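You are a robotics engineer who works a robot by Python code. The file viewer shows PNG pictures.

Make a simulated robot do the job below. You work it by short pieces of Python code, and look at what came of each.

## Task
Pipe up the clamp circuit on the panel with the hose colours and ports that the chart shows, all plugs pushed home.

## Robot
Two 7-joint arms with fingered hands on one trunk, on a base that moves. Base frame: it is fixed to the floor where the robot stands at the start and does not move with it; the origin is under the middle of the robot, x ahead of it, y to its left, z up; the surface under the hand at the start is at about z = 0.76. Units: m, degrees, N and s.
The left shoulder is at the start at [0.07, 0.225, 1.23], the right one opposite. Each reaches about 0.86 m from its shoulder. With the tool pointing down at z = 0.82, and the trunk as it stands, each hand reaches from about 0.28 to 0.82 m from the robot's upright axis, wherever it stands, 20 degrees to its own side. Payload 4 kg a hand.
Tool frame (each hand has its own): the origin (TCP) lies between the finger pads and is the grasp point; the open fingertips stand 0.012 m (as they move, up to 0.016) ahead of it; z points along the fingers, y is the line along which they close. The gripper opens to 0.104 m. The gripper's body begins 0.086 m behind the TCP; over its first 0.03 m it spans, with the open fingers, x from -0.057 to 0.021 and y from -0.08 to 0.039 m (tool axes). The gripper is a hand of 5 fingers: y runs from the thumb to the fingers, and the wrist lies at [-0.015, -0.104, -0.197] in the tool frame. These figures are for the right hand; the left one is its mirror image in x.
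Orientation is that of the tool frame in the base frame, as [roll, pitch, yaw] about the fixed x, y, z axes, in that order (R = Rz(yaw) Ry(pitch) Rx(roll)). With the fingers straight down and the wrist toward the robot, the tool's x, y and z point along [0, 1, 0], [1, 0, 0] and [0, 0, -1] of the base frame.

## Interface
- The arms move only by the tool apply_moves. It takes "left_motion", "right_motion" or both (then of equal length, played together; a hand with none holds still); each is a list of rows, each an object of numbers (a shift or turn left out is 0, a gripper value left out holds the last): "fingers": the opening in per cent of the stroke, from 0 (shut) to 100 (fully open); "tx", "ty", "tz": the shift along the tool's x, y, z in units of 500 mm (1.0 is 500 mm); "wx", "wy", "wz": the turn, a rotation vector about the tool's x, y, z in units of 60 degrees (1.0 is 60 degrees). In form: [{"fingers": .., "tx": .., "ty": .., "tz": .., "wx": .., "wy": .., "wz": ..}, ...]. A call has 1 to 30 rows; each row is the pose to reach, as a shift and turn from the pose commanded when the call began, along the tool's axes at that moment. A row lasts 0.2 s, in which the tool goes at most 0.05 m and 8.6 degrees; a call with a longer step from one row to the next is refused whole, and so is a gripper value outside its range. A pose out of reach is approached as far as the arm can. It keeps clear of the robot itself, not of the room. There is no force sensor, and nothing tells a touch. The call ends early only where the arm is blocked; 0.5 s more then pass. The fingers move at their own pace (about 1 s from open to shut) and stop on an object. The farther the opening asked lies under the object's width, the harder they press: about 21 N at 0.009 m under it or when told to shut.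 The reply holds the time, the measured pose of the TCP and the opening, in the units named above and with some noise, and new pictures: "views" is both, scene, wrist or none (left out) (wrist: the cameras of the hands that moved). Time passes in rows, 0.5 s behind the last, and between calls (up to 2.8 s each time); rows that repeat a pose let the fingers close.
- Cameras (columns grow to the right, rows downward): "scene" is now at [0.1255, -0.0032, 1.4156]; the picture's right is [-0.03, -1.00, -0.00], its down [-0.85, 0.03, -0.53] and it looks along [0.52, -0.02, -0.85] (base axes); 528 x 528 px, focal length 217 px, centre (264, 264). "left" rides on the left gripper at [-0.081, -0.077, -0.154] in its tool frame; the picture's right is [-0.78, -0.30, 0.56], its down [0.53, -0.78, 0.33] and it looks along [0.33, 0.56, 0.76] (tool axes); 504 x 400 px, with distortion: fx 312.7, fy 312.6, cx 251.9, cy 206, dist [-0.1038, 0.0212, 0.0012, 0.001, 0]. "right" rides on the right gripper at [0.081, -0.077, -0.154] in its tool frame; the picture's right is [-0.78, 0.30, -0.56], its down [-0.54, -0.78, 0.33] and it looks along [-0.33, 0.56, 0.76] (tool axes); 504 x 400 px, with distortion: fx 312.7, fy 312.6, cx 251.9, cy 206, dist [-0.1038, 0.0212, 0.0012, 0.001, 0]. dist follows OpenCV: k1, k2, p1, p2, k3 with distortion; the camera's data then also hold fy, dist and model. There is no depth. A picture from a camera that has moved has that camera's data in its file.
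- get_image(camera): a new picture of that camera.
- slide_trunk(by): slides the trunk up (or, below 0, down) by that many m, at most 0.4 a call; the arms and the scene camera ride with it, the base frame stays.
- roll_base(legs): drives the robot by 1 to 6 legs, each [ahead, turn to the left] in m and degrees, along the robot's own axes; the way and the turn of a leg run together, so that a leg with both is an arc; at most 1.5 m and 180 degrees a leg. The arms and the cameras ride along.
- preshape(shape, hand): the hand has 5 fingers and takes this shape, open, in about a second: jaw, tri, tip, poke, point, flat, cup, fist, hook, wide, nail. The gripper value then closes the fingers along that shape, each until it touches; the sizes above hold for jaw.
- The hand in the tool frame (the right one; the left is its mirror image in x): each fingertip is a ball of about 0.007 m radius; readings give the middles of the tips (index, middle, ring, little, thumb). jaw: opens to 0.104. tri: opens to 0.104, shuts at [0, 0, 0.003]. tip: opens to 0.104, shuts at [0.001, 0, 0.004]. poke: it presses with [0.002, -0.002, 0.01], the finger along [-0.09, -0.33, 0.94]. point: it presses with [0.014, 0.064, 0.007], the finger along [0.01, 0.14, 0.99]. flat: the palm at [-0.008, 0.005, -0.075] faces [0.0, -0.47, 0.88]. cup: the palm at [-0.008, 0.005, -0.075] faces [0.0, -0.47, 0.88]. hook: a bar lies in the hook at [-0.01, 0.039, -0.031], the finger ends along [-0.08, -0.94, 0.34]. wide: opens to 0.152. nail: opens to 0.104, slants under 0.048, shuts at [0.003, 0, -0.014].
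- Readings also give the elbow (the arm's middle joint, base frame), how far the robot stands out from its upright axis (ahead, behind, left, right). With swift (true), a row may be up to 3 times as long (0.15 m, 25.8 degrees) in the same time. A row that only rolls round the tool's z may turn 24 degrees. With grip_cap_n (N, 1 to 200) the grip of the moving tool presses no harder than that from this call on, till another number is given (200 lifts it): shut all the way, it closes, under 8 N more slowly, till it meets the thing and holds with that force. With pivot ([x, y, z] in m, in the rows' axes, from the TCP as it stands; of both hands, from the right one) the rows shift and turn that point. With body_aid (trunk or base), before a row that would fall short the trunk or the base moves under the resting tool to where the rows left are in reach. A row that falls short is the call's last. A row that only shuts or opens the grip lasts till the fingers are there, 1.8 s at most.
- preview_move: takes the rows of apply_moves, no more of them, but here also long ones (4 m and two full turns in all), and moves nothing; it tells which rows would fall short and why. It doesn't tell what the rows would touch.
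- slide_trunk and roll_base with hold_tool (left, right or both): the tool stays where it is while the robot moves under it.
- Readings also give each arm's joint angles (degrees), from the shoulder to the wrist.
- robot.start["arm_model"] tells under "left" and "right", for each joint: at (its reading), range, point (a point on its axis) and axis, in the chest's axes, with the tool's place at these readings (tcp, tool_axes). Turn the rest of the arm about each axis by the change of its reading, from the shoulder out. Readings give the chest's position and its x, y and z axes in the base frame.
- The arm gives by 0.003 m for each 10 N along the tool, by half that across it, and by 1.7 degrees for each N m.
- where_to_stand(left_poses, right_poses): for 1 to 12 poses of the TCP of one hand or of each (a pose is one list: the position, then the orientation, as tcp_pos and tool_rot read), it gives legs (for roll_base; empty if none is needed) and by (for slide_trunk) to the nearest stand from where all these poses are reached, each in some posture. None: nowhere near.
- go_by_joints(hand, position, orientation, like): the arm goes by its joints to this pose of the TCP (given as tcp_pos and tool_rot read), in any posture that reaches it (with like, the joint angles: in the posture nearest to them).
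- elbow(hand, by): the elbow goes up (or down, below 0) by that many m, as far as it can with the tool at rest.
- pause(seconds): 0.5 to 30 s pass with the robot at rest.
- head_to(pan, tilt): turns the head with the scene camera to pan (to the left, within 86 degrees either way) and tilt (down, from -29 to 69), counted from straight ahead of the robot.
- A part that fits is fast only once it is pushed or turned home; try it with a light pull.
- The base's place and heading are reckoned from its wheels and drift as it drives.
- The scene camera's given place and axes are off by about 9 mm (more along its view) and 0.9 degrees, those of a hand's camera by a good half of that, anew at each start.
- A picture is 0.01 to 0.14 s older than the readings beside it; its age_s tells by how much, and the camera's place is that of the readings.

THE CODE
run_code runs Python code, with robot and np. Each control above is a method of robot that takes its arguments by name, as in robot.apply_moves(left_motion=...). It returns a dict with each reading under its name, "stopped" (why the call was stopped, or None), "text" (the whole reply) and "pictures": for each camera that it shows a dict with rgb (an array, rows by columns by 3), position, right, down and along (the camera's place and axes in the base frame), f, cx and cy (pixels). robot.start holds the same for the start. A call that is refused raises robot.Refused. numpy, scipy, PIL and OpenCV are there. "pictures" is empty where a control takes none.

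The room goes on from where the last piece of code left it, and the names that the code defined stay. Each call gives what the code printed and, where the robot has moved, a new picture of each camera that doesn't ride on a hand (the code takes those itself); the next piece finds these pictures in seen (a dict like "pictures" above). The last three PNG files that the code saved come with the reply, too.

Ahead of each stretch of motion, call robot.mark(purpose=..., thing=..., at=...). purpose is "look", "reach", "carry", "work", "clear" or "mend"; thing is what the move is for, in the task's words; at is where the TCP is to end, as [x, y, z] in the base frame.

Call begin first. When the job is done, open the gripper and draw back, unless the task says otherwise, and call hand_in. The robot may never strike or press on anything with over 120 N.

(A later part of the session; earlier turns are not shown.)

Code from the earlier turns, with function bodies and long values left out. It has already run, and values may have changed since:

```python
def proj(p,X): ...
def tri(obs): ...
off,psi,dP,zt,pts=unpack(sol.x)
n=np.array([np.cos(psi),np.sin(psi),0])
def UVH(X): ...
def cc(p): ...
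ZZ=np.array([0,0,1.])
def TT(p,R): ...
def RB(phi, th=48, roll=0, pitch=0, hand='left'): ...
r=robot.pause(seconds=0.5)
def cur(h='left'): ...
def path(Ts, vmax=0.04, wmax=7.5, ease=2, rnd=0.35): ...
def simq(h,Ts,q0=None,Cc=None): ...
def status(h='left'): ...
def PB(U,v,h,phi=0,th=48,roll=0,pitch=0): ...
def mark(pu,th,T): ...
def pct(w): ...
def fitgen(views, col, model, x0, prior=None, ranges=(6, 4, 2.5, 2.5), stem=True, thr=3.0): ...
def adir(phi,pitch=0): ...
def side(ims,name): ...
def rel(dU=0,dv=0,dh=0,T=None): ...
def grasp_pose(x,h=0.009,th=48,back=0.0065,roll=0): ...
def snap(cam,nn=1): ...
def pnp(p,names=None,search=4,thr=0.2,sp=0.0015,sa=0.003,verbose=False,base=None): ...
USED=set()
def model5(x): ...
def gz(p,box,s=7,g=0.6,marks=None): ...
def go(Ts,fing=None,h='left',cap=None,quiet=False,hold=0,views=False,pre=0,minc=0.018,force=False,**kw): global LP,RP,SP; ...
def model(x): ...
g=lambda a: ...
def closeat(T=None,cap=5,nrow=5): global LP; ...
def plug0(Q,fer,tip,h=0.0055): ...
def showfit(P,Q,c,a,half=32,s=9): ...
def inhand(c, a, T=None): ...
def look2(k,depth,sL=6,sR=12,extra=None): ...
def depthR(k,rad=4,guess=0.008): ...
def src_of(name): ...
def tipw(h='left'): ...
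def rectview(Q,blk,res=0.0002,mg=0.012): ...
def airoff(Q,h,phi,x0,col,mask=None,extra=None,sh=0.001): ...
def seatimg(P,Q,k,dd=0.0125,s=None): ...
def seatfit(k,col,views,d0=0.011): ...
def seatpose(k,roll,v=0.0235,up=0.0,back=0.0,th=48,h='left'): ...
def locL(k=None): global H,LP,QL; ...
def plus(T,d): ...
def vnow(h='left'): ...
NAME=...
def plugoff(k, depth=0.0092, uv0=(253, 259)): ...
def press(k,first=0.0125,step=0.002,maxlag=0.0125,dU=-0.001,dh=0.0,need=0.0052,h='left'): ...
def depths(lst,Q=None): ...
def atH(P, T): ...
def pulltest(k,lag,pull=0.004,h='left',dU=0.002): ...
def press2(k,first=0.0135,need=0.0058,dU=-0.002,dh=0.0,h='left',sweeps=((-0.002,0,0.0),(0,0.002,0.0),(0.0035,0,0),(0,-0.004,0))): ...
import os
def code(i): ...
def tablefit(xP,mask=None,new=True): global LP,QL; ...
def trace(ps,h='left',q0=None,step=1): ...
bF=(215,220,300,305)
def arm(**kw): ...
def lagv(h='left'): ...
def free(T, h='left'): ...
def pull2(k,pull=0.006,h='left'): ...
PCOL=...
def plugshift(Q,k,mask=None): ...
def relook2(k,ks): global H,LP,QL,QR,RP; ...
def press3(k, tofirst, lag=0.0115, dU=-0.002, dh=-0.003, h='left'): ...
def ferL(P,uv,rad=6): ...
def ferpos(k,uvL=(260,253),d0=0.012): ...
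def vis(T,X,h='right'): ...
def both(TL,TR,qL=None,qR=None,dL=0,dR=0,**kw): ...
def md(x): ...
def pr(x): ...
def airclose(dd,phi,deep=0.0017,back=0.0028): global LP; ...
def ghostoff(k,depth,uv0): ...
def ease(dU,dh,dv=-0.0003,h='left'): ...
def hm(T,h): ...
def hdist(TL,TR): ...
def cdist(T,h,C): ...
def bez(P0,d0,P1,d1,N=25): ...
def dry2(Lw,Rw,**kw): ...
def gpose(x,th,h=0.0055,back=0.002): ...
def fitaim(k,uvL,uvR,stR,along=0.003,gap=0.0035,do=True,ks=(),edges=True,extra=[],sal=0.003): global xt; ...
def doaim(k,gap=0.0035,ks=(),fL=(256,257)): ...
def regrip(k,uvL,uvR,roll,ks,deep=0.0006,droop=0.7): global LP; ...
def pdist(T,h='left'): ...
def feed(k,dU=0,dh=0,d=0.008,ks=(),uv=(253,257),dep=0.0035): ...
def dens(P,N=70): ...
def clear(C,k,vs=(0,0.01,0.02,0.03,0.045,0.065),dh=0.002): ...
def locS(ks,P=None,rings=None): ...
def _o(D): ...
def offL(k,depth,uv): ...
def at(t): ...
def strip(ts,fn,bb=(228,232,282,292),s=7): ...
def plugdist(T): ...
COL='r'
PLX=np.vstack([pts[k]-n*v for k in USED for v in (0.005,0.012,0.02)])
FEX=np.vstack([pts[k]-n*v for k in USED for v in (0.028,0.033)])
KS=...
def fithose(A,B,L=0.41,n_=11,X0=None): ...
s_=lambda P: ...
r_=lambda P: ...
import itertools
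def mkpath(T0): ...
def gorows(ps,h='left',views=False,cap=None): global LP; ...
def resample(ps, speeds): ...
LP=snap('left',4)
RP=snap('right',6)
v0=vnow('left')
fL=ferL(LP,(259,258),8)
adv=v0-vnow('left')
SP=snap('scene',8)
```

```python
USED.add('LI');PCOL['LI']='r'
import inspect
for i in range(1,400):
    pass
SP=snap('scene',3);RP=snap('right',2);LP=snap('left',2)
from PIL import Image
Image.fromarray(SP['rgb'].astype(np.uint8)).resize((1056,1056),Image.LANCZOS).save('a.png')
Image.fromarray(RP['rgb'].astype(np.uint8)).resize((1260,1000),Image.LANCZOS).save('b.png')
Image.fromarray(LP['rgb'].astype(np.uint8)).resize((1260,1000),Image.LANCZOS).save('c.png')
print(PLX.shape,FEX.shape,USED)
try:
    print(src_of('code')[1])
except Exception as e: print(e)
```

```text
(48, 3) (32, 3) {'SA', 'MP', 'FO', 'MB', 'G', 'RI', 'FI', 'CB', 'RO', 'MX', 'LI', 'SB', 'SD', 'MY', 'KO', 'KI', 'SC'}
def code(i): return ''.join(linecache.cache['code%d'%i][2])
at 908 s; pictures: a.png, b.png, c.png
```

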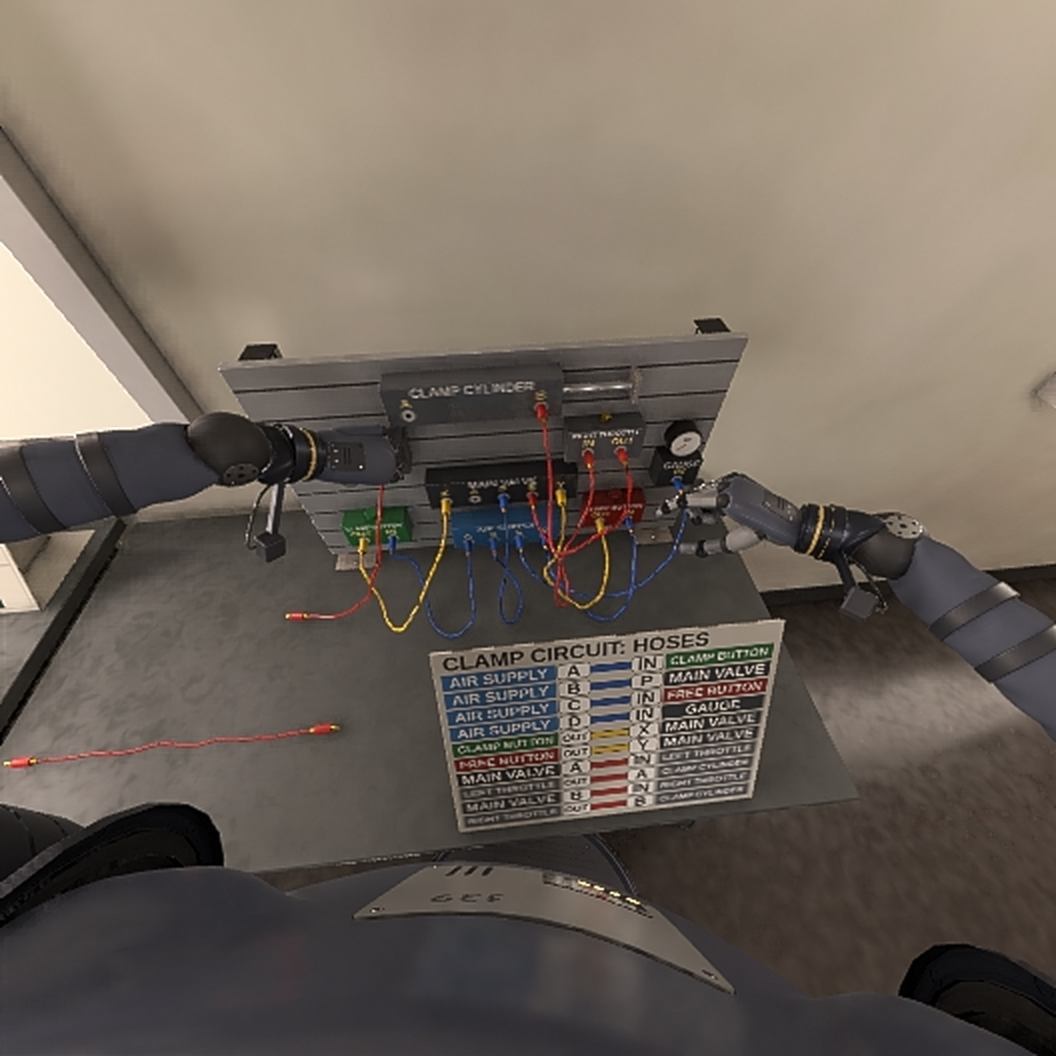

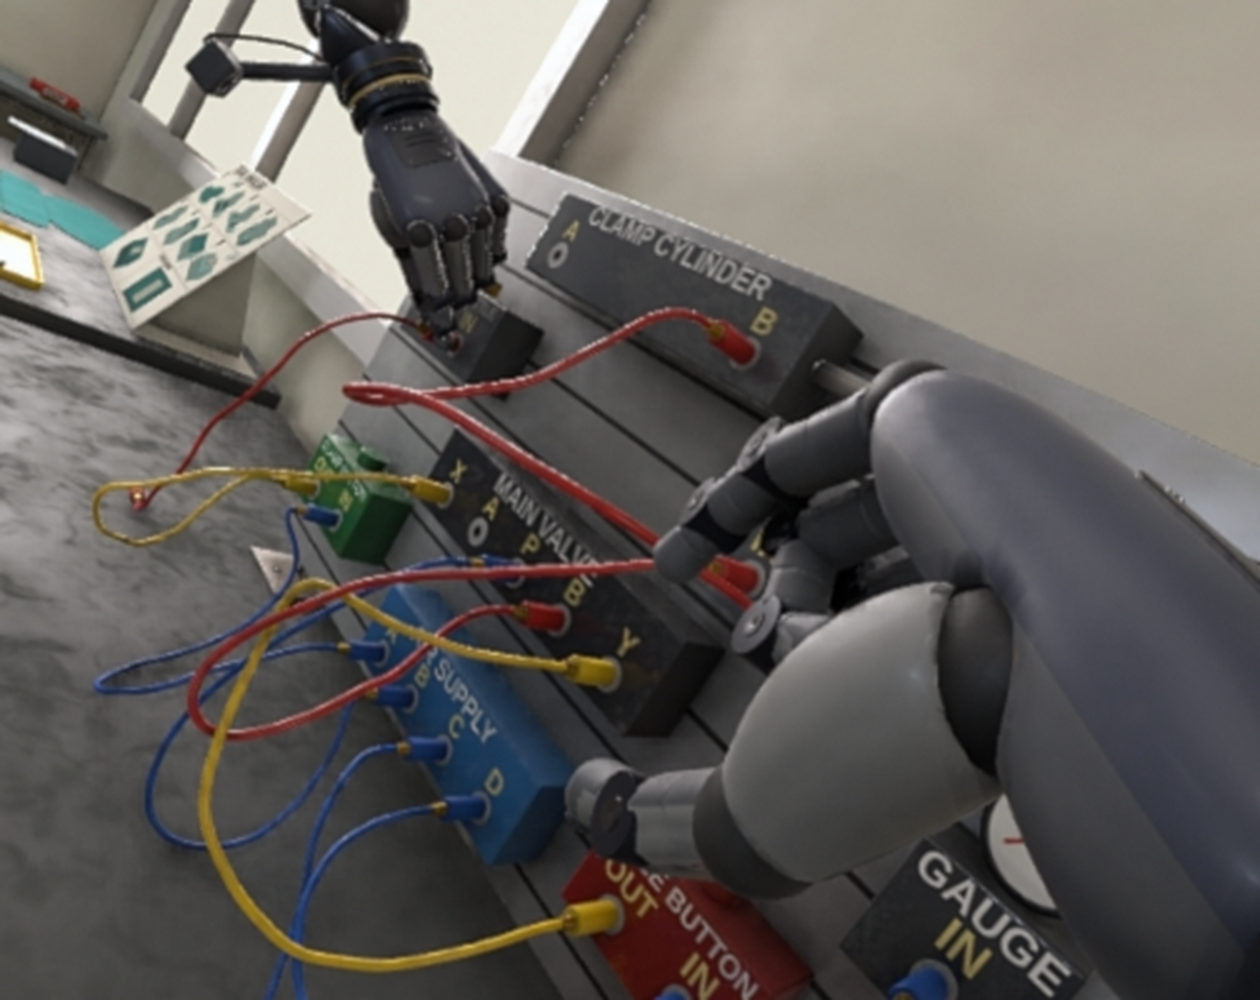

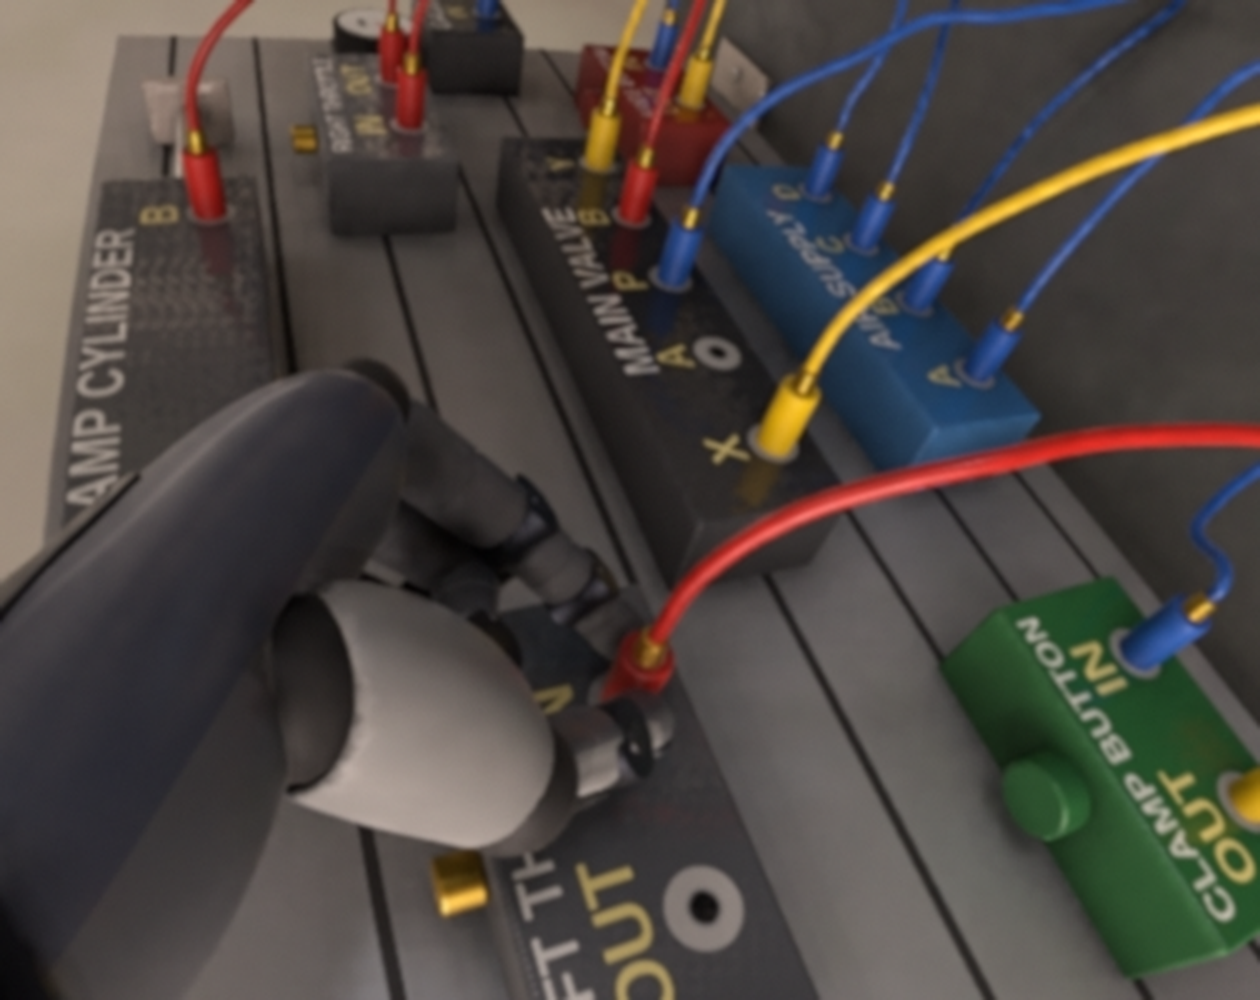

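```python
import linecache,re
ks_=sorted(int(k_[4:]) for k_ in linecache.cache if re.match(r'code\d+$',k_))
hits=[i for i in ks_ if 'PLX=' in code(i)]
print(hits)
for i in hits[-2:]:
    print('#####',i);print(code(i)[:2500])
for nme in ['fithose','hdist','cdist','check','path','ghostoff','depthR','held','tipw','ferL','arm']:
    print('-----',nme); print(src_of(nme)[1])
print({k_:np.round(UVH(pts[k_])*1000,1).tolist() for k_ in pts})
```

```text
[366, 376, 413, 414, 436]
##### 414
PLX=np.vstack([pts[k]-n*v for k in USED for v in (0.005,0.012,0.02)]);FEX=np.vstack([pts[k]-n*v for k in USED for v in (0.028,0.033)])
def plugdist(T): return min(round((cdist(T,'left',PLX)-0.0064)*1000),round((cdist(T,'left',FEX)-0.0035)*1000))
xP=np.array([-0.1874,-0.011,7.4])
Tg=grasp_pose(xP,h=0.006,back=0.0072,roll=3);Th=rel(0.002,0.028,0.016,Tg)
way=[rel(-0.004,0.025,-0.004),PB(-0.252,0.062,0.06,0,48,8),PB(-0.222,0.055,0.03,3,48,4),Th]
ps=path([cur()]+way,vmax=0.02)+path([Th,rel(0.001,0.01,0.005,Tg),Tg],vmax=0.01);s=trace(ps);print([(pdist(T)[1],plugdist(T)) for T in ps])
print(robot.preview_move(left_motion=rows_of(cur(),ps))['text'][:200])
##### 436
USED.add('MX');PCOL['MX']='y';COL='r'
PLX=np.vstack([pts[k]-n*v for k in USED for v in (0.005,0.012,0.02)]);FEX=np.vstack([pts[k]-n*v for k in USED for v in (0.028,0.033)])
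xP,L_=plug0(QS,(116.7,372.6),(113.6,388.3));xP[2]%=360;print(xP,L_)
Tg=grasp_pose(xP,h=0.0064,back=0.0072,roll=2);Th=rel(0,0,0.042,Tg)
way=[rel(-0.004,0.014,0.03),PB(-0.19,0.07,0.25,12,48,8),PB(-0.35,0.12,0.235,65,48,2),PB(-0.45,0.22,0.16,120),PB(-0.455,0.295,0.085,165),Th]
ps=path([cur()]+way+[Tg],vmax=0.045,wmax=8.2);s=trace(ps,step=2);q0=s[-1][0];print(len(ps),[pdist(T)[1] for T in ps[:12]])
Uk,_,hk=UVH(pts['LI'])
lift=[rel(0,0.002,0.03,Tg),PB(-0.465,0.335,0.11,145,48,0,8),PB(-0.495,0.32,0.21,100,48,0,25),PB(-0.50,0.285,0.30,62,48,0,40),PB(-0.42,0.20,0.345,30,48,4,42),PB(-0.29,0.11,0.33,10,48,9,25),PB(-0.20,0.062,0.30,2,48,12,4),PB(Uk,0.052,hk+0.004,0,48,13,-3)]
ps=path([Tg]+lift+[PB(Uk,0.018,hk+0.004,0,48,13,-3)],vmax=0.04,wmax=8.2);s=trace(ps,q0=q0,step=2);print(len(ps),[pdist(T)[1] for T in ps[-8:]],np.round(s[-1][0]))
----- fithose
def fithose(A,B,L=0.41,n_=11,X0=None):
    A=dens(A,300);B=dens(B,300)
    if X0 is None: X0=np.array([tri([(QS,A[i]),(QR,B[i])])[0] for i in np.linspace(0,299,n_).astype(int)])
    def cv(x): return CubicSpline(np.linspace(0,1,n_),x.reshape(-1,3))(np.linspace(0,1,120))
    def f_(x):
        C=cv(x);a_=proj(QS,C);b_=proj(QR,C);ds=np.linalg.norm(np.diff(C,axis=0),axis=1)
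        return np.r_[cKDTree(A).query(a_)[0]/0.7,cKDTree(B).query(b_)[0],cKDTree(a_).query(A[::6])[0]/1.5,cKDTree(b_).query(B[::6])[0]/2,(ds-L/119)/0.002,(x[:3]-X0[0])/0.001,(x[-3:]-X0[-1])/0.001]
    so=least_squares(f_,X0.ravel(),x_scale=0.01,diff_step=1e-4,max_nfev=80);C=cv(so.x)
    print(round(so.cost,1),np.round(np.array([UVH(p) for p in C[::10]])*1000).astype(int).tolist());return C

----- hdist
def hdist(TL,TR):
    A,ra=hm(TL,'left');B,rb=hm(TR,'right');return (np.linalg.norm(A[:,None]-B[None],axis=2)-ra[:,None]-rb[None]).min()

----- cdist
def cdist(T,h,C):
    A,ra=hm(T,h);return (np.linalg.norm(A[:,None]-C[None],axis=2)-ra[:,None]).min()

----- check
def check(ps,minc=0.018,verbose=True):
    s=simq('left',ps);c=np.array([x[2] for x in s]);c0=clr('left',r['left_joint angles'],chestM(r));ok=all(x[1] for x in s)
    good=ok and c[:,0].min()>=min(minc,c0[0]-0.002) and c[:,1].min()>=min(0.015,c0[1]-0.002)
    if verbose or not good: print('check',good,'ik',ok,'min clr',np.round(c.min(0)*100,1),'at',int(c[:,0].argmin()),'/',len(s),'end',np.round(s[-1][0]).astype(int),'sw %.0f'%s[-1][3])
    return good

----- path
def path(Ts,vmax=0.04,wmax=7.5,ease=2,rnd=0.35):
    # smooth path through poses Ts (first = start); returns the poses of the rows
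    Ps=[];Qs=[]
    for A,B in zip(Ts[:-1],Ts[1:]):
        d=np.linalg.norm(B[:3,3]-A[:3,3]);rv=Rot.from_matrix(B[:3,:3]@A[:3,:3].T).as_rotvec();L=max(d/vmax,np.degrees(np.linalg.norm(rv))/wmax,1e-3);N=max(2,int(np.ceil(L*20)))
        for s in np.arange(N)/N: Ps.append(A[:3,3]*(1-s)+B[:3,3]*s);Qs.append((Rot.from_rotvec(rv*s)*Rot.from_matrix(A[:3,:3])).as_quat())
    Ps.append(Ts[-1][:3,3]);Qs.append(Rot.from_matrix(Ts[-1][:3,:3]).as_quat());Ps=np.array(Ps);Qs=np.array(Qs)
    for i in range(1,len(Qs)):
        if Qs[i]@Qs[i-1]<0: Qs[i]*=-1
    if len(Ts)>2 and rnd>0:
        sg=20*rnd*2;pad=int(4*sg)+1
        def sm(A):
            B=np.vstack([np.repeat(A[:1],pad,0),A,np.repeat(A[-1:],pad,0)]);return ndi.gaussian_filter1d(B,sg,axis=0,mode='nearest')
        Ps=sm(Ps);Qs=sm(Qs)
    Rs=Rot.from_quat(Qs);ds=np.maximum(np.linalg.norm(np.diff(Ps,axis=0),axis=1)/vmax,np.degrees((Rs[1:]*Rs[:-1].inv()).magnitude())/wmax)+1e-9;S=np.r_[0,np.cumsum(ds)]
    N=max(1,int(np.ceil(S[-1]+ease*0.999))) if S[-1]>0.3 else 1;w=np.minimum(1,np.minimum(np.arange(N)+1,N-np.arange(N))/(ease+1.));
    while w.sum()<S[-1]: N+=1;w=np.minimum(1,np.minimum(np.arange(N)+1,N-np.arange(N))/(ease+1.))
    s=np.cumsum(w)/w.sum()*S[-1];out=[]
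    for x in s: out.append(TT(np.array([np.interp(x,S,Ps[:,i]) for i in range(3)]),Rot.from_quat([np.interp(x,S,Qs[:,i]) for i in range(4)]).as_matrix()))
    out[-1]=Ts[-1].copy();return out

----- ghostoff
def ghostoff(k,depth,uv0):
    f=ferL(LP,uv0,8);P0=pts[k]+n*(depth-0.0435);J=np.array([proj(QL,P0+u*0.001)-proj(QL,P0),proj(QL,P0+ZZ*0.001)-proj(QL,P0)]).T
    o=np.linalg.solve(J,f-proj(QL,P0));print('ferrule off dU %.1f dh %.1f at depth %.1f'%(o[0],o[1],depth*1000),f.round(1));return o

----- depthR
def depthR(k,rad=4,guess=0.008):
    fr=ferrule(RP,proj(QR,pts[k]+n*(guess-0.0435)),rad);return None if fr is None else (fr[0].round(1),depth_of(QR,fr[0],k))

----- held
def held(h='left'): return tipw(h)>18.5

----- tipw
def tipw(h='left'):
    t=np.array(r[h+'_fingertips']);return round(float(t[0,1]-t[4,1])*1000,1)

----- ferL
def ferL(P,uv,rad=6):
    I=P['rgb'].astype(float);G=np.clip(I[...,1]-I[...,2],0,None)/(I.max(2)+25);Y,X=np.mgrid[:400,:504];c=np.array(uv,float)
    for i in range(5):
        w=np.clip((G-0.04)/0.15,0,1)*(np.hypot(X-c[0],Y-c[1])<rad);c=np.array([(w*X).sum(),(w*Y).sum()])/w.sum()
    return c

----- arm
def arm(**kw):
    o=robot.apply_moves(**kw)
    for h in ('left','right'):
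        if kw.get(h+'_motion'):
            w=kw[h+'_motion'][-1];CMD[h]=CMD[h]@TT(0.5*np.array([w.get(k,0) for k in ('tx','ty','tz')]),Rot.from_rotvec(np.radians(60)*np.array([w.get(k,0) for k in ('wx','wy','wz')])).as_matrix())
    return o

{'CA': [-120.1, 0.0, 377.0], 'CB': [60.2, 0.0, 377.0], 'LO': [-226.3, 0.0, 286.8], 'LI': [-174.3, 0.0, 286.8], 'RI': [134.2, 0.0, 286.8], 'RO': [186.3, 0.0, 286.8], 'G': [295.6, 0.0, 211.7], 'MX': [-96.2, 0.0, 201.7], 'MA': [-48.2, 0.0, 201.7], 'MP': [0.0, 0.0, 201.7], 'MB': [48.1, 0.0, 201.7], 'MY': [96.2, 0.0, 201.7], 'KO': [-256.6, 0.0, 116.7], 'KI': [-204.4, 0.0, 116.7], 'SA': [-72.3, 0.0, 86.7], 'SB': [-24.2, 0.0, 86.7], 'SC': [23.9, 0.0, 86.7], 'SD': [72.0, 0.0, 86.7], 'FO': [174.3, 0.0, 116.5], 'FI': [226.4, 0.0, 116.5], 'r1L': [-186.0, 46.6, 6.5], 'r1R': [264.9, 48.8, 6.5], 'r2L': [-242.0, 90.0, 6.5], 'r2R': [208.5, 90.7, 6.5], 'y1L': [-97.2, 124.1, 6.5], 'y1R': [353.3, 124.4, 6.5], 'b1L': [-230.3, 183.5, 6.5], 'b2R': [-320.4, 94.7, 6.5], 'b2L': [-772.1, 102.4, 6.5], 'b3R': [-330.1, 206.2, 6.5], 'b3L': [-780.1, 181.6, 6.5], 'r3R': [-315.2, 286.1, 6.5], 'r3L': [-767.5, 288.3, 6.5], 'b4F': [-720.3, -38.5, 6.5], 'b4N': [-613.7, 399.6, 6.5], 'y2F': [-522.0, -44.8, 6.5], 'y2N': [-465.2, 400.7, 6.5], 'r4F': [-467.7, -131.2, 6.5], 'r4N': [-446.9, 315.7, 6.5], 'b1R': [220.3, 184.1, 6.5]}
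at 908 s; pictures: none, as the robot has not moved
```

```python
PLX=np.vstack([pts[k]-n*v for k in USED for v in (0.005,0.012,0.02)]);FEX=np.vstack([pts[k]-n*v for k in USED for v in (0.028,0.033)])
SP=snap('scene',8);QS=cc(SP)
xP,L_=plug0(QS,(152.3,307.7),(142.2,307.7));print(xP,L_)
side([gz(SP,(135,225,245,325),s=9),gz(RP,(20,110,190,250),s=6)],'b.png');gz(SP,(138,295,178,320),s=22).save('c.png');os.remove('t.png')
Tg=grasp_pose(xP,h=0.0062,back=0.0066,roll=3);Th=rel(0,0,0.04,Tg)
print(np.round(UVH(Tg[:3,3])*1000,1))
way=[rel(-0.004,0.014,0.03),PB(-0.20,0.05,0.32,3,48,0,-3),PB(-0.29,0.07,0.26,25,48,-3),PB(-0.385,0.08,0.13,62,48,0),Th]
ps=path([cur()]+way+[Tg],vmax=0.045,wmax=8);s=trace(ps);print([pdist(T)[1] for T in ps]);q0=s[-1][0]
```

```text
[-0.4022  0.0798 84.0767] 0.038005231769921884
[-395.6   80.5    6.2]
0 [-177   27  304] True [  87   76 -101  117   66  -27  -38] [18.9  5.4] 97
1 [-198   44  313] True [  86   81 -100  123   58  -27  -30] [19.2  7.6] 96
2 [-233   57  297] True [  82   86 -100  127   38  -28  -12] [18.5  9.5] 98
3 [-265   64  276] True [  77   88 -101  128   21  -32    4] [17.7 10.6] 101
4 [-292   70  253] True [  74   88 -103  128    8  -37   19] [16.8 11.3] 105
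5 [-314   73  227] True [  70   86 -106  127   -2  -43   31] [15.8 11.6] 108
6 [-334   75  199] True [  67   84 -108  124   -8  -50   41] [15.  11.6] 111
7 [-354   77  172] True [  64   80 -109  120  -11  -57   50] [14.8 11.5] 113
8 [-373   79  144] True [  61   76 -110  116  -11  -62   57] [15.  11.2] 115
9 [-385   80  116] True [  58   71 -110  110  -10  -68   64] [15.2 10.8] 117
10 [-390   80   86] True [  55   65 -109  104   -7  -74   70] [15.9 10.2] 116
11 [-394   80   50] True [  52   59 -108   95   -4  -77   76] [16.5  9.6] 116
12 [-395   80   21] True [  49   54 -108   89   -3  -77   80] [17.1  9.3] 117
13 [-396   80    6] True [  48   52 -108   85   -3  -76   81] [17.5  9.3] 117
[18, 36, 48, 52, 57, 66, 71, 65, 69, 73, 70, 65, 68, 68]
at 908 s; pictures: c.png
```

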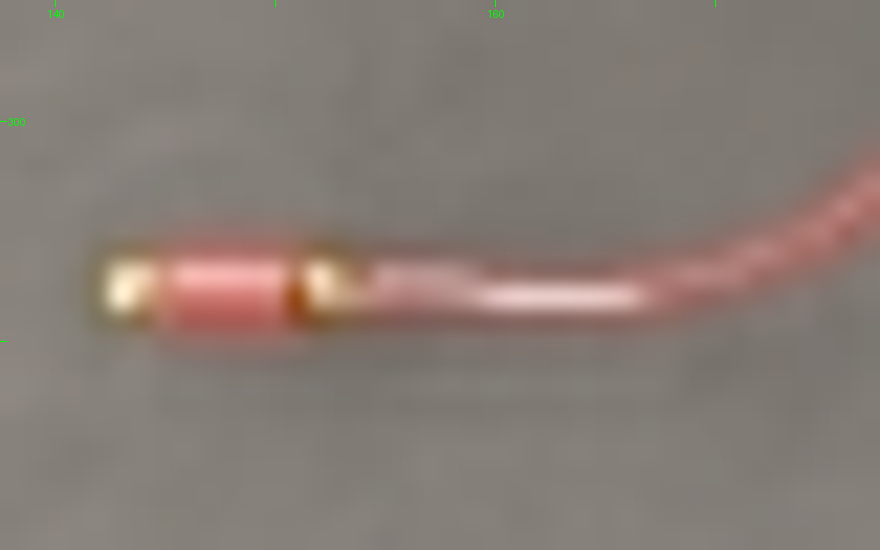

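```python
RP=snap('right',8);QR=pnp(RP,names=['CA','MA'])
gz(RP,(40,178,80,214),s=22).save('a.png');gz(RP,(20,110,190,230),s=7).save('b.png');gz(SP,(135,225,245,325),s=9).save('c.png');os.remove('t.png')
c,a,d=model(xP);print(proj(QR,c),proj(QR,c+a*0.026),proj(QR,c-a*0.0165))
```

```text
[ 54.2171 197.4888] [ 53.7053 192.569 ] [ 54.5619 200.7516]
at 908 s; pictures: a.png, b.png, c.png
```

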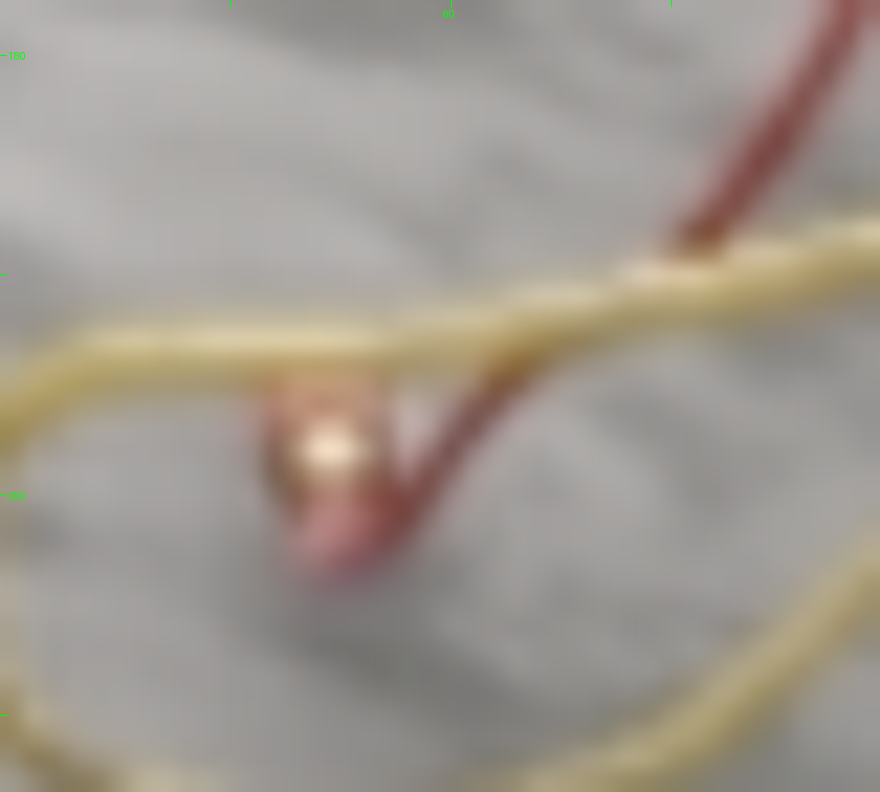

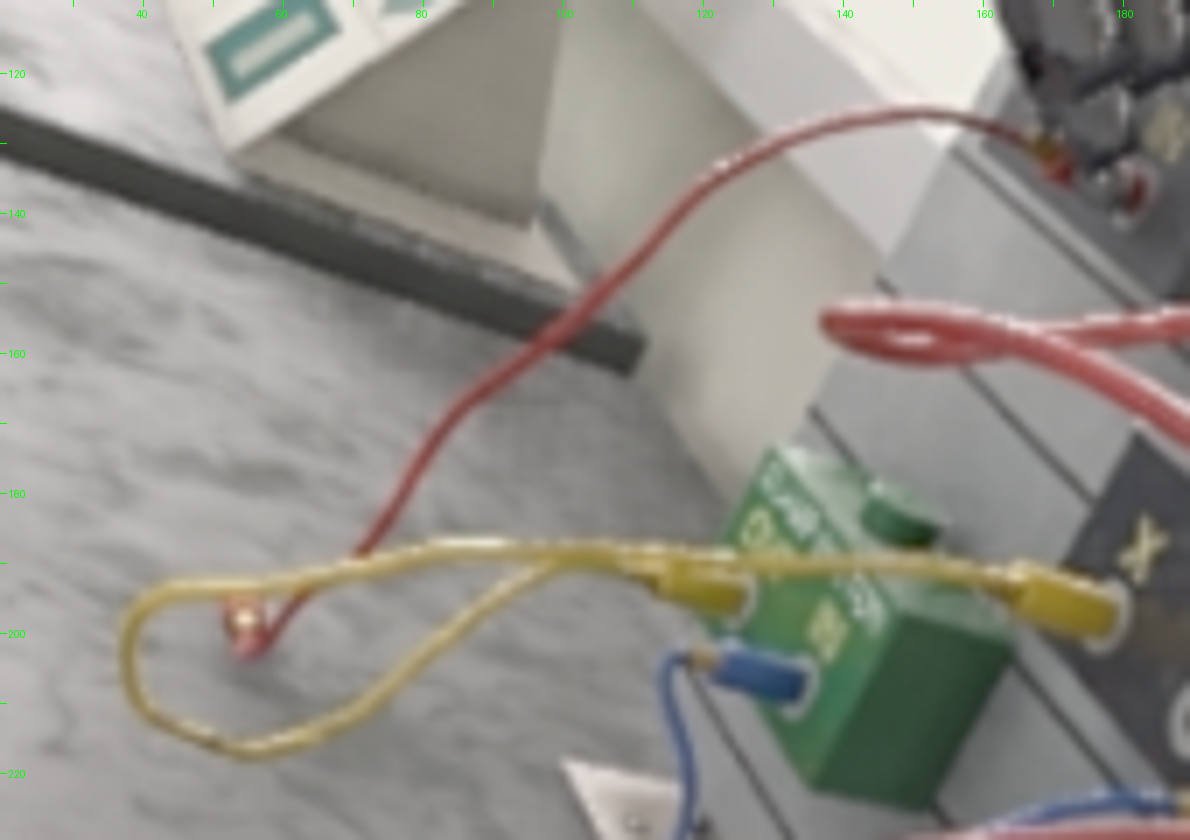

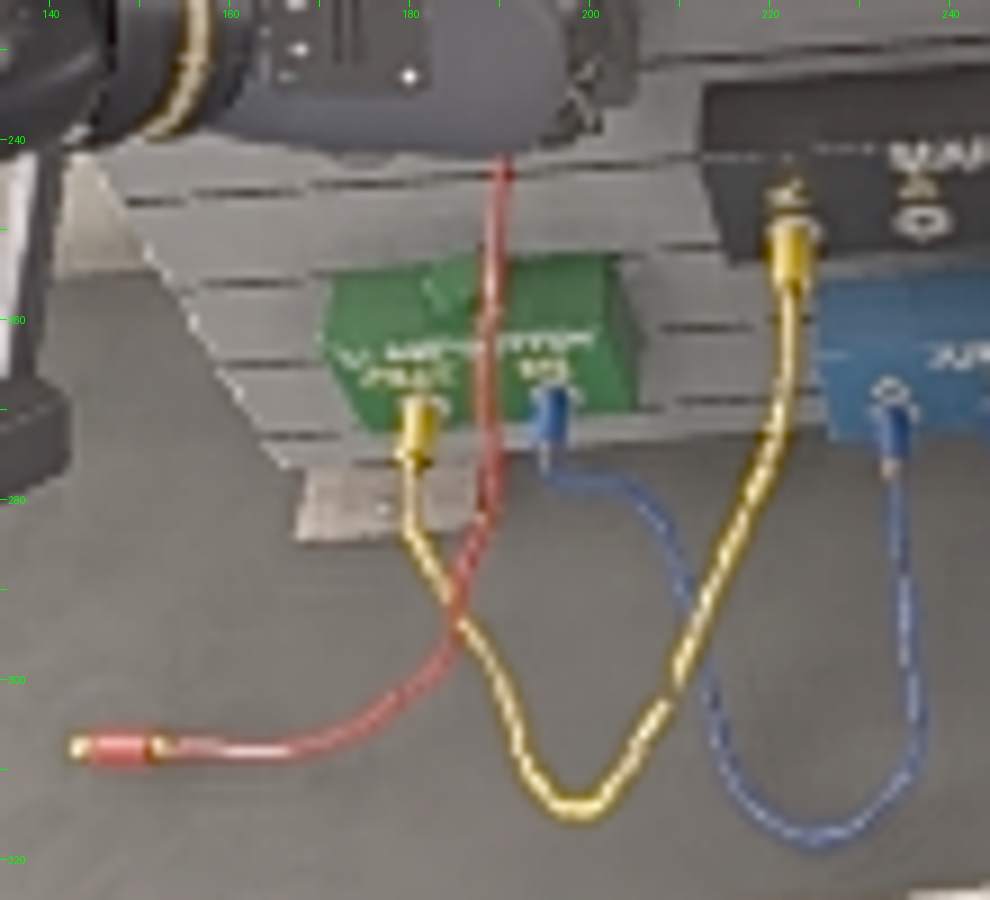

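```python
print(UVH(tri([(QS,(152.3,307.7)),(QR,(54.6,198.2))])[0]))
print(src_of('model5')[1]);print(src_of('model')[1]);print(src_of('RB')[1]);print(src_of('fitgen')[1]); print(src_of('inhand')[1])
fe=proj(QS,pts['LI']-n*0.031);print(fe,proj(QR,pts['LI']-n*0.031))
A=np.array([fe,(190.4,243),(189.3,252),(188.7,262),(188.5,272),(188.5,281),(186.3,288),(184.8,293),(183,298.5),(177.5,303),(171,306.8),(163,308),(152.3,307.7)])
B=np.array([(168.3,130.8),(160,127),(150,125.6),(137,128),(124,133.5),(113,143),(100.5,156),(90,164),(82.5,171),(76,182),(69,190),(62,197),(58,202),(54.6,198.2)])
Hr=fithose(A,B,L=0.41)
print([round(cdist(T,'left',Hr)*1000) for T in ps])
```

```text
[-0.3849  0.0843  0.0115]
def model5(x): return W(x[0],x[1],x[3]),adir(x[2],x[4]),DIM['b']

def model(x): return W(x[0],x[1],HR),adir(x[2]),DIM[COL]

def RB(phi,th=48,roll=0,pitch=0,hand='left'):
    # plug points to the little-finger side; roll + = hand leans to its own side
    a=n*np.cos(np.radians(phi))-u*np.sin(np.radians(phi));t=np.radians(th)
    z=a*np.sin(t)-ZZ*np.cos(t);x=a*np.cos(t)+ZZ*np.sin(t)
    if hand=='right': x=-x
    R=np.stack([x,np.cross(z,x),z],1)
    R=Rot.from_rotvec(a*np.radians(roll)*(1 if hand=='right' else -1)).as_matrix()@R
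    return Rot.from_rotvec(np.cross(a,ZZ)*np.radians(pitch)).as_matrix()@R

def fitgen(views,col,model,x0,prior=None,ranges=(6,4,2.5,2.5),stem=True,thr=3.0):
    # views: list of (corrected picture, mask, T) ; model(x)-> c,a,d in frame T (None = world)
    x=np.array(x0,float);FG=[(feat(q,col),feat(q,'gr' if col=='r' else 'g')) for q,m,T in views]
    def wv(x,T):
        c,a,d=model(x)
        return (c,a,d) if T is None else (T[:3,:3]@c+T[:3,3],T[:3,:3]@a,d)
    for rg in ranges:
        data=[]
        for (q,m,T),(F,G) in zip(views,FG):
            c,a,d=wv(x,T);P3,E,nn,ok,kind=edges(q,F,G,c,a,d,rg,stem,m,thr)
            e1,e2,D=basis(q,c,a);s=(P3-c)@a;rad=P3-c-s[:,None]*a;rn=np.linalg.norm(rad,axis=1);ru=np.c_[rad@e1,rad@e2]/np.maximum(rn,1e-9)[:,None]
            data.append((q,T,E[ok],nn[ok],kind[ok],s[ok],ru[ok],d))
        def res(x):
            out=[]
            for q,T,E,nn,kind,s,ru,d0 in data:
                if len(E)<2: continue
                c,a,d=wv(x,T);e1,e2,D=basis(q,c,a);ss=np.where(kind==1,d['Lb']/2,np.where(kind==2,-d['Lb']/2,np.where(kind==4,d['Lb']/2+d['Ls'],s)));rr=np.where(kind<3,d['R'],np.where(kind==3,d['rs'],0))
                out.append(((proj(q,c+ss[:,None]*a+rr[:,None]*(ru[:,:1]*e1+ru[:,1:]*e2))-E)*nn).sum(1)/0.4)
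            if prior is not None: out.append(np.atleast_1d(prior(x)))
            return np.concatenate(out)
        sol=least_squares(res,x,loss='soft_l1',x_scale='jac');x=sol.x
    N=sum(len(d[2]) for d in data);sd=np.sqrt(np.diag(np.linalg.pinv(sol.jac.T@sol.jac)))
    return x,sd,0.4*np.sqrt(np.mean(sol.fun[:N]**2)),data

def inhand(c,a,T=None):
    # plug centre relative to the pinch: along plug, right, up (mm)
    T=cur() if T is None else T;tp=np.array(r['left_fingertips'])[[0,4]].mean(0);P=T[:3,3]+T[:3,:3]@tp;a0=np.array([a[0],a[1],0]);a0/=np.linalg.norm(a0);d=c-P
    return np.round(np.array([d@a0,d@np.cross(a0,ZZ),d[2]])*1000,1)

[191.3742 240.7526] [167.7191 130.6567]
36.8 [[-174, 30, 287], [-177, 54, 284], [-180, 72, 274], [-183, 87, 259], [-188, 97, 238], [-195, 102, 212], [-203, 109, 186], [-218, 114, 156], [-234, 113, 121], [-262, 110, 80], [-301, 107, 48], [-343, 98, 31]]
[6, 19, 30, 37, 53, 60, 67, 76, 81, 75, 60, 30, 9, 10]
at 908 s; pictures: none, as the robot has not moved
```

```python
xP=np.array([-0.4013,0.0822,84.])
Tg=grasp_pose(xP,h=0.0072,back=0.0066,roll=3);Tg[:3,:3]=RB(84,48,3,-6);Th=rel(0,0,0.04,Tg)
way=[rel(-0.004,0.014,0.03),PB(-0.20,0.05,0.32,3,48,0,-3),PB(-0.29,0.07,0.26,25,48,-3,-2),PB(-0.385,0.08,0.13,62,48,0,-4),Th]
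ps=path([cur()]+way+[Tg],vmax=0.045,wmax=8);s=trace(ps,step=3);print([round(cdist(T,'left',Hr)*1000) for T in ps])
mark('reach','free plug of the red hose on LEFT THROTTLE IN',Tg)
go([free(T) for T in way],fing=pct(0.022),pre=2,views=True,cap=5,vmax=0.045,wmax=8)
LP=snap('left',3);QL=cc(LP)
o=fitgen([(QL,None,None)],COL,model5,np.r_[xP,0.008,-8],stem=False,ranges=(8,5,3,2.5,2.5),prior=lambda x:[(x[3]-0.0075)/0.001,(x[4]+8)/4]);x5=o[0];c,a,d=model5(x5);print(x5.round(4),o[1].round(4),o[2],inhand(c,a))
side([showfit(LP,QL,c,a,half=40,s=8),Image.fromarray(g(LP['rgb'])).resize((756,600))],'a.png')
```

```text
0 [-177   27  304] True [  87   76 -101  117   66  -27  -38] [18.9  5.4] 97
3 [-266   64  276] True [  78   88 -101  128   25  -31    2] [17.9 10.4] 101
6 [-335   75  198] True [  69   84 -108  123   -4  -47   41] [15.2 11.3] 110
9 [-385   80  116] True [  60   73 -110  111   -8  -63   65] [15.2 10.6] 117
12 [-395   83   22] True [  51   58 -109   91   -2  -71   82] [17.9  9.4] 118
[6, 19, 30, 38, 55, 62, 69, 80, 85, 83, 60, 30, 7, 9]
t 913.1 left UVH [-392.8   80.9   48.4] q [  54   61 -109   97    0  -73   80] sw 117 clr [17.2  9.3] grip 0.0212 hs 0.537 
   err [ 0.1  0.4 -0.2] tips [  0.2  19.    3.7   0.  -18.7   3.6]
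[-0.4015  0.0792 77.1418  0.0083 -9.1652] [0.0013 0.0007 1.0662 0.0007 1.2545] 0.21706381542608885 [  6.3  -0.3 -37.5]
at 913 s; pictures: scene, a.png
```

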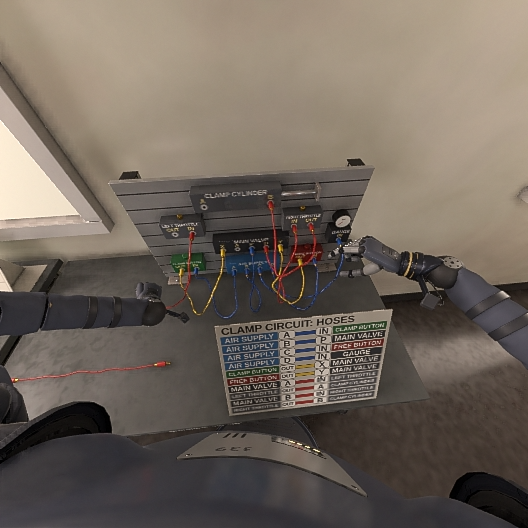

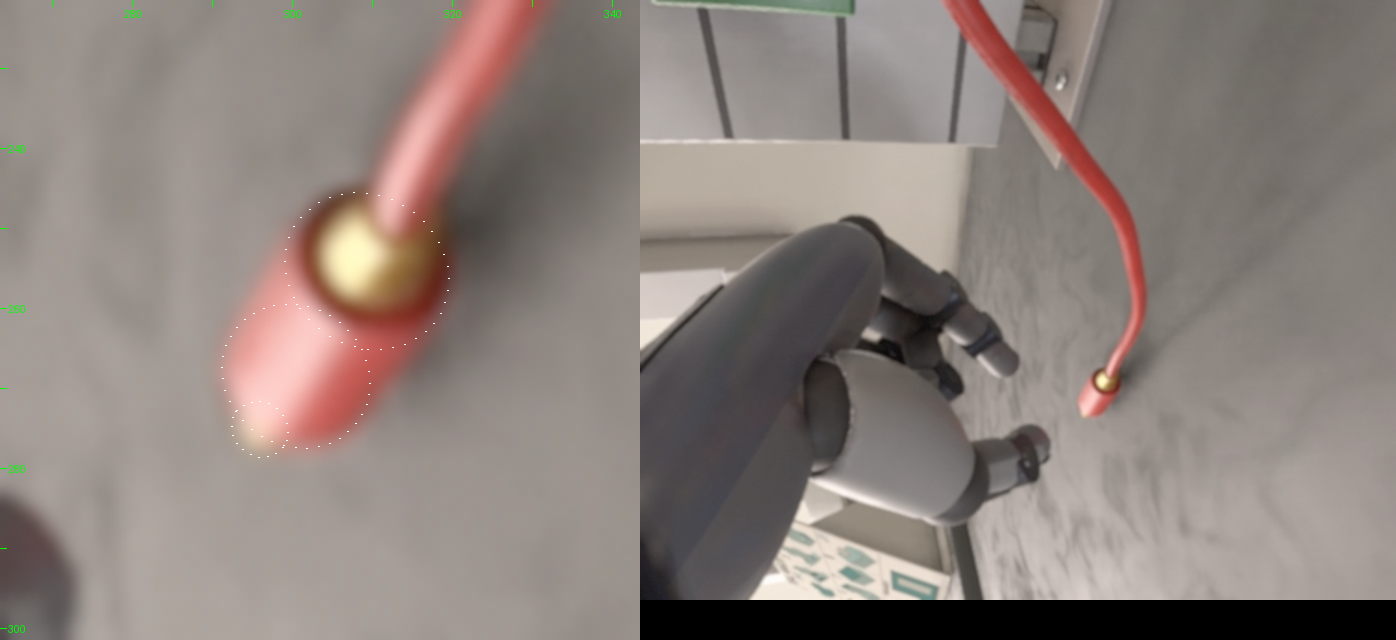

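```python
c,a,d=model5(x5)
Tg=TT(c-a*0.0066-ZZ*0.0003,RB(78,48,3,-8));print(np.round(UVH(Tg[:3,3])*1000,1))
go([free(rel(0,0,0.02,Tg)),free(Tg)],views=True,vmax=0.015,minc=0.012)
LP=snap('left',2);QL=cc(LP);print(inhand(c,a),ferL(LP,(255,260),7),np.round(lagv()*1000,1))
showfit(LP,QL,c,a,half=45,s=7).save('a.png')
k='MA';Uk,_,hk=UVH(pts[k])
for roll in (3,):
    w2=[rel(0.002,0.002,0.03),PB(-0.365,0.11,0.125,62,48,2,-4),PB(-0.28,0.165,0.24,36,48,3,0),PB(-0.17,0.16,0.275,13,48,4,0),PB(-0.075,0.10,0.24,3,48,4,-2),PB(Uk,0.052,hk+0.003,0,48,roll,-4)]
    ps=path([cur()]+w2,vmax=0.042,wmax=8.2);s=trace(ps);print(len(ps),[(pdist(T)[1],plugdist(T)) for T in ps[-6:]])
    T=PB(Uk,0.018,hk+0.003,0,48,roll,-3);print(pdist(T),plugdist(T))
```

```text
[-395.1   80.7    9.1]
t 914.6 left UVH [-395.5   78.1   10. ] q [  50   59 -110   90   -6  -65   83] sw 122 clr [18.8  9.5] grip 0.0212 hs 0.537 
   err [-1.1  0.1 -1.2] tips [  0.2  19.    3.7   0.  -18.7   3.6]
[ 3.1 -2.7  1. ] [254.5065 263.2519] [ 0.3  2.7 -1. ]
0 [-394   80   23] True [  51   60 -110   93   -6  -66   82] [18.2  9.7] 121
1 [-389   85   49] True [  53   64 -110  100   -7  -67   79] [16.6 10.4] 120
2 [-378   97   86] True [  56   69 -111  109  -10  -68   73] [14.3 12.1] 119
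3 [-363  110  121] True [  59   75 -112  118  -13  -67   67] [12.8 14. ] 118
4 [-343  124  154] True [  61   79 -113  125  -17  -66   61] [12.1 16. ] 117
5 [-321  138  184] True [  62   83 -113  132  -19  -64   56] [12.2 17.9] 115
6 [-298  152  214] True [  64   87 -113  139  -20  -61   50] [13.1 19.7] 114
7 [-269  162  239] False [  65   89 -112  142  -19  -57   43] [14.  20.3] 112
8 [-233  163  255] False [  67   88 -110  142  -16  -52   37] [13.1 19.5] 109
9 [-194  160  266] False [  69   85 -108  142  -11  -48   31] [11.4 18.8] 105
10 [-156  149  267] False [  71   79 -107  142   -6  -45   27] [ 9.2 18.7] 101
11 [-122  129  257] True [  73   72 -106  137   -3  -43   25] [ 8.2 16.9] 99
12 [-91 108 244] True [  74   65 -106  131    0  -39   24] [ 5.2 14.4] 99
13 [-66  81 226] True [  75   59 -106  123    3  -35   23] [ 3.2 11.4] 99
14 [-54  62 212] True [  75   56 -107  117    5  -31   22] [3.2 9.2] 100
15 [-48  52 205] True [  75   54 -108  114    6  -29   22] [3.7 8.1] 100
16 [(139, 107), (121, 98), (99, 73), (72, 45), (53, 34), (43, 30)]
('M', 9) 15
at 915 s; pictures: scene, a.png
```

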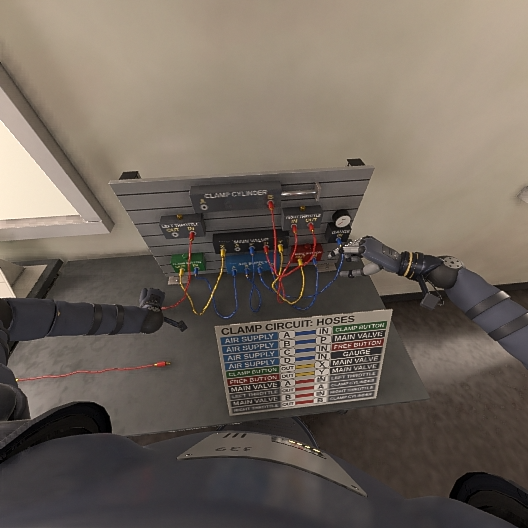

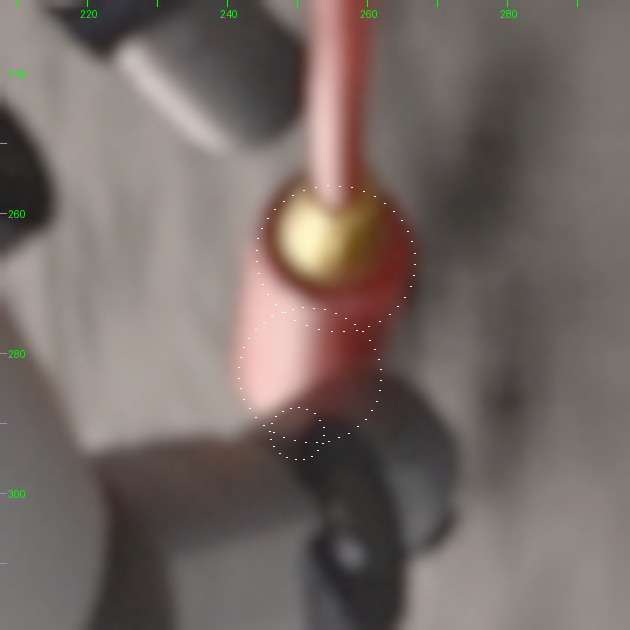

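```python
def mk(v1,h1,ph,ro,pt):
    return [rel(0.002,0.002,0.03),PB(-0.365,0.10,0.125,62,48,2,-4),PB(-0.285,v1,h1-0.035,ph+20,48,ro,pt),PB(-0.175,v1,h1,ph,48,ro,pt),PB(-0.08,0.09,0.25,ph/4,48,(ro+4)/2,-2+pt/3),PB(Uk,0.052,hk+0.003,0,48,3,-4)]
for v1,h1,ph,ro,pt in itertools.product((0.12,0.135),(0.285,),(13,25),(-4,4,10),(-4,4)):
    ps=path([cur()]+mk(v1,h1,ph,ro,pt),vmax=0.042,wmax=8.2);s=simq('left',ps);Qs=np.array([x[0] for x in s])
    print(v1,h1,ph,ro,pt,all(x[1] for x in s),round(Qs[:,3].max()),round(Qs[:,5].max()),round(min(x[2][0] for x in s)*100,1),len(ps),np.round(Qs[-1]).astype(int))
```

```text
0.12 0.285 13 -4 -4 True 139 -29 3.5 16 [  71   55 -102  114   10  -29   16]
0.12 0.285 13 -4 4 True 141 -29 3.4 16 [  73   54 -105  114    8  -29   19]
0.12 0.285 13 4 -4 True 139 -29 3.5 16 [  73   54 -104  114    8  -29   18]
0.12 0.285 13 4 4 True 140 -29 3.4 16 [  76   54 -108  114    6  -29   22]
0.12 0.285 13 10 -4 True 138 -29 3.5 16 [  75   54 -107  114    7  -29   21]
0.12 0.285 13 10 4 True 139 -29 3.4 16 [  78   53 -111  114    4  -29   25]
0.12 0.285 25 -4 -4 True 141 -29 3.3 16 [  73   54 -104  114    8  -29   18]
0.12 0.285 25 -4 4 True 142 -29 3.1 16 [  75   54 -107  114    7  -29   21]
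0.12 0.285 25 4 -4 True 141 -29 3.3 16 [  75   54 -107  114    6  -29   21]
0.12 0.285 25 4 4 False 142 -29 3.1 16 [  77   54 -110  114    5  -29   24]
0.12 0.285 25 10 -4 True 141 -29 3.3 16 [  77   53 -110  114    5  -29   24]
0.12 0.285 25 10 4 True 142 -28 3.1 16 [  79   53 -112  114    3  -28   27]
0.135 0.285 13 -4 -4 True 142 -29 3.5 16 [  71   55 -102  114   10  -29   15]
0.135 0.285 13 -4 4 False 142 -29 3.4 16 [  73   54 -105  114    8  -29   19]
0.135 0.285 13 4 -4 True 141 -29 3.5 16 [  72   54 -104  114    9  -29   18]
0.135 0.285 13 4 4 False 142 -29 3.4 16 [  75   54 -108  114    6  -29   22]
0.135 0.285 13 10 -4 True 141 -29 3.5 16 [  74   54 -106  114    7  -29   20]
0.135 0.285 13 10 4 True 141 -29 3.4 16 [  77   53 -110  114    5  -29   25]
0.135 0.285 25 -4 -4 False 142 -29 3.3 16 [  73   54 -104  114    8  -29   18]
0.135 0.285 25 -4 4 False 142 -29 3.1 16 [  75   54 -107  114    7  -29   21]
0.135 0.285 25 4 -4 False 142 -29 3.3 16 [  75   54 -107  114    6  -29   21]
0.135 0.285 25 4 4 False 142 -29 3.1 16 [  77   54 -110  114    5  -29   24]
0.135 0.285 25 10 -4 False 142 -29 3.3 16 [  77   53 -110  114    5  -29   24]
0.135 0.285 25 10 4 False 142 -29 3.0 16 [  79   53 -112  114    3  -29   26]
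at 915 s; pictures: none, as the robot has not moved
```

```python
lf=-np.cross(adir(78),ZZ)
closeat(plus(rel(0,0,-0.0004),lf*0.0012),cap=10,nrow=5);t_grip=r['time'];fL=ferL(LP,(254,258),7);print(tipw(),np.round(lagv()*1000,1),fL)
Lg=LP
if 20.8<tipw()<24.5 and abs(fL[0]-254.7)<2.2 and abs(fL[1]-258)<3:
    w2=mk(0.125,0.29,13,2,-4);mark('carry','red hose plug to MAIN VALVE A',w2[-1])
    go([free(T) for T in w2],views=True,vmax=0.04,wmax=8);print(tipw(),r['time']-t_grip,ferL(LP,(256,258),9))
    relook2('MA',KS)
    side(look2('MA',-0.013),'a.png')
side([gz(Lg,bF,s=6),gz(LP,bF,s=6)],'b.png');os.remove('t.png')
```

```text
t 916.0 left UVH [-395.5   78.5   11. ] q [  50   59 -110   91   -6  -65   83] sw 122 clr [18.8  9.6] grip 0.0098 hs 0.537 
tips [ -0.9  10.4   3.8   0.1 -13.9   3.2]
24.3 [ 0.1  3.5 -2.4] [253.5902 258.6985]
t 919.7 left UVH [-47.6  49.9 207.9] q [  71   55 -101  113   10  -29   15] sw 97 clr [4.  7.8] grip 0.0057 hs 0.537 
   err [0.7 1.3 0.9] tips [ -0.7  10.8   4.1   0.1 -12.7   2.8]
23.5 3.7000000000000455 [258.3427 257.4911]
cam 1 [ 0.3 -0.6  0.3] [ 0.14  0.05 -0.03] res 0.0
hand [-47.6  47.7 208.3] pinch [-48.4  45.5 205.6] [] tipw 23.5 lag [-2.2  0.6 -0.7]
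at 920 s; pictures: scene, a.png, b.png
```

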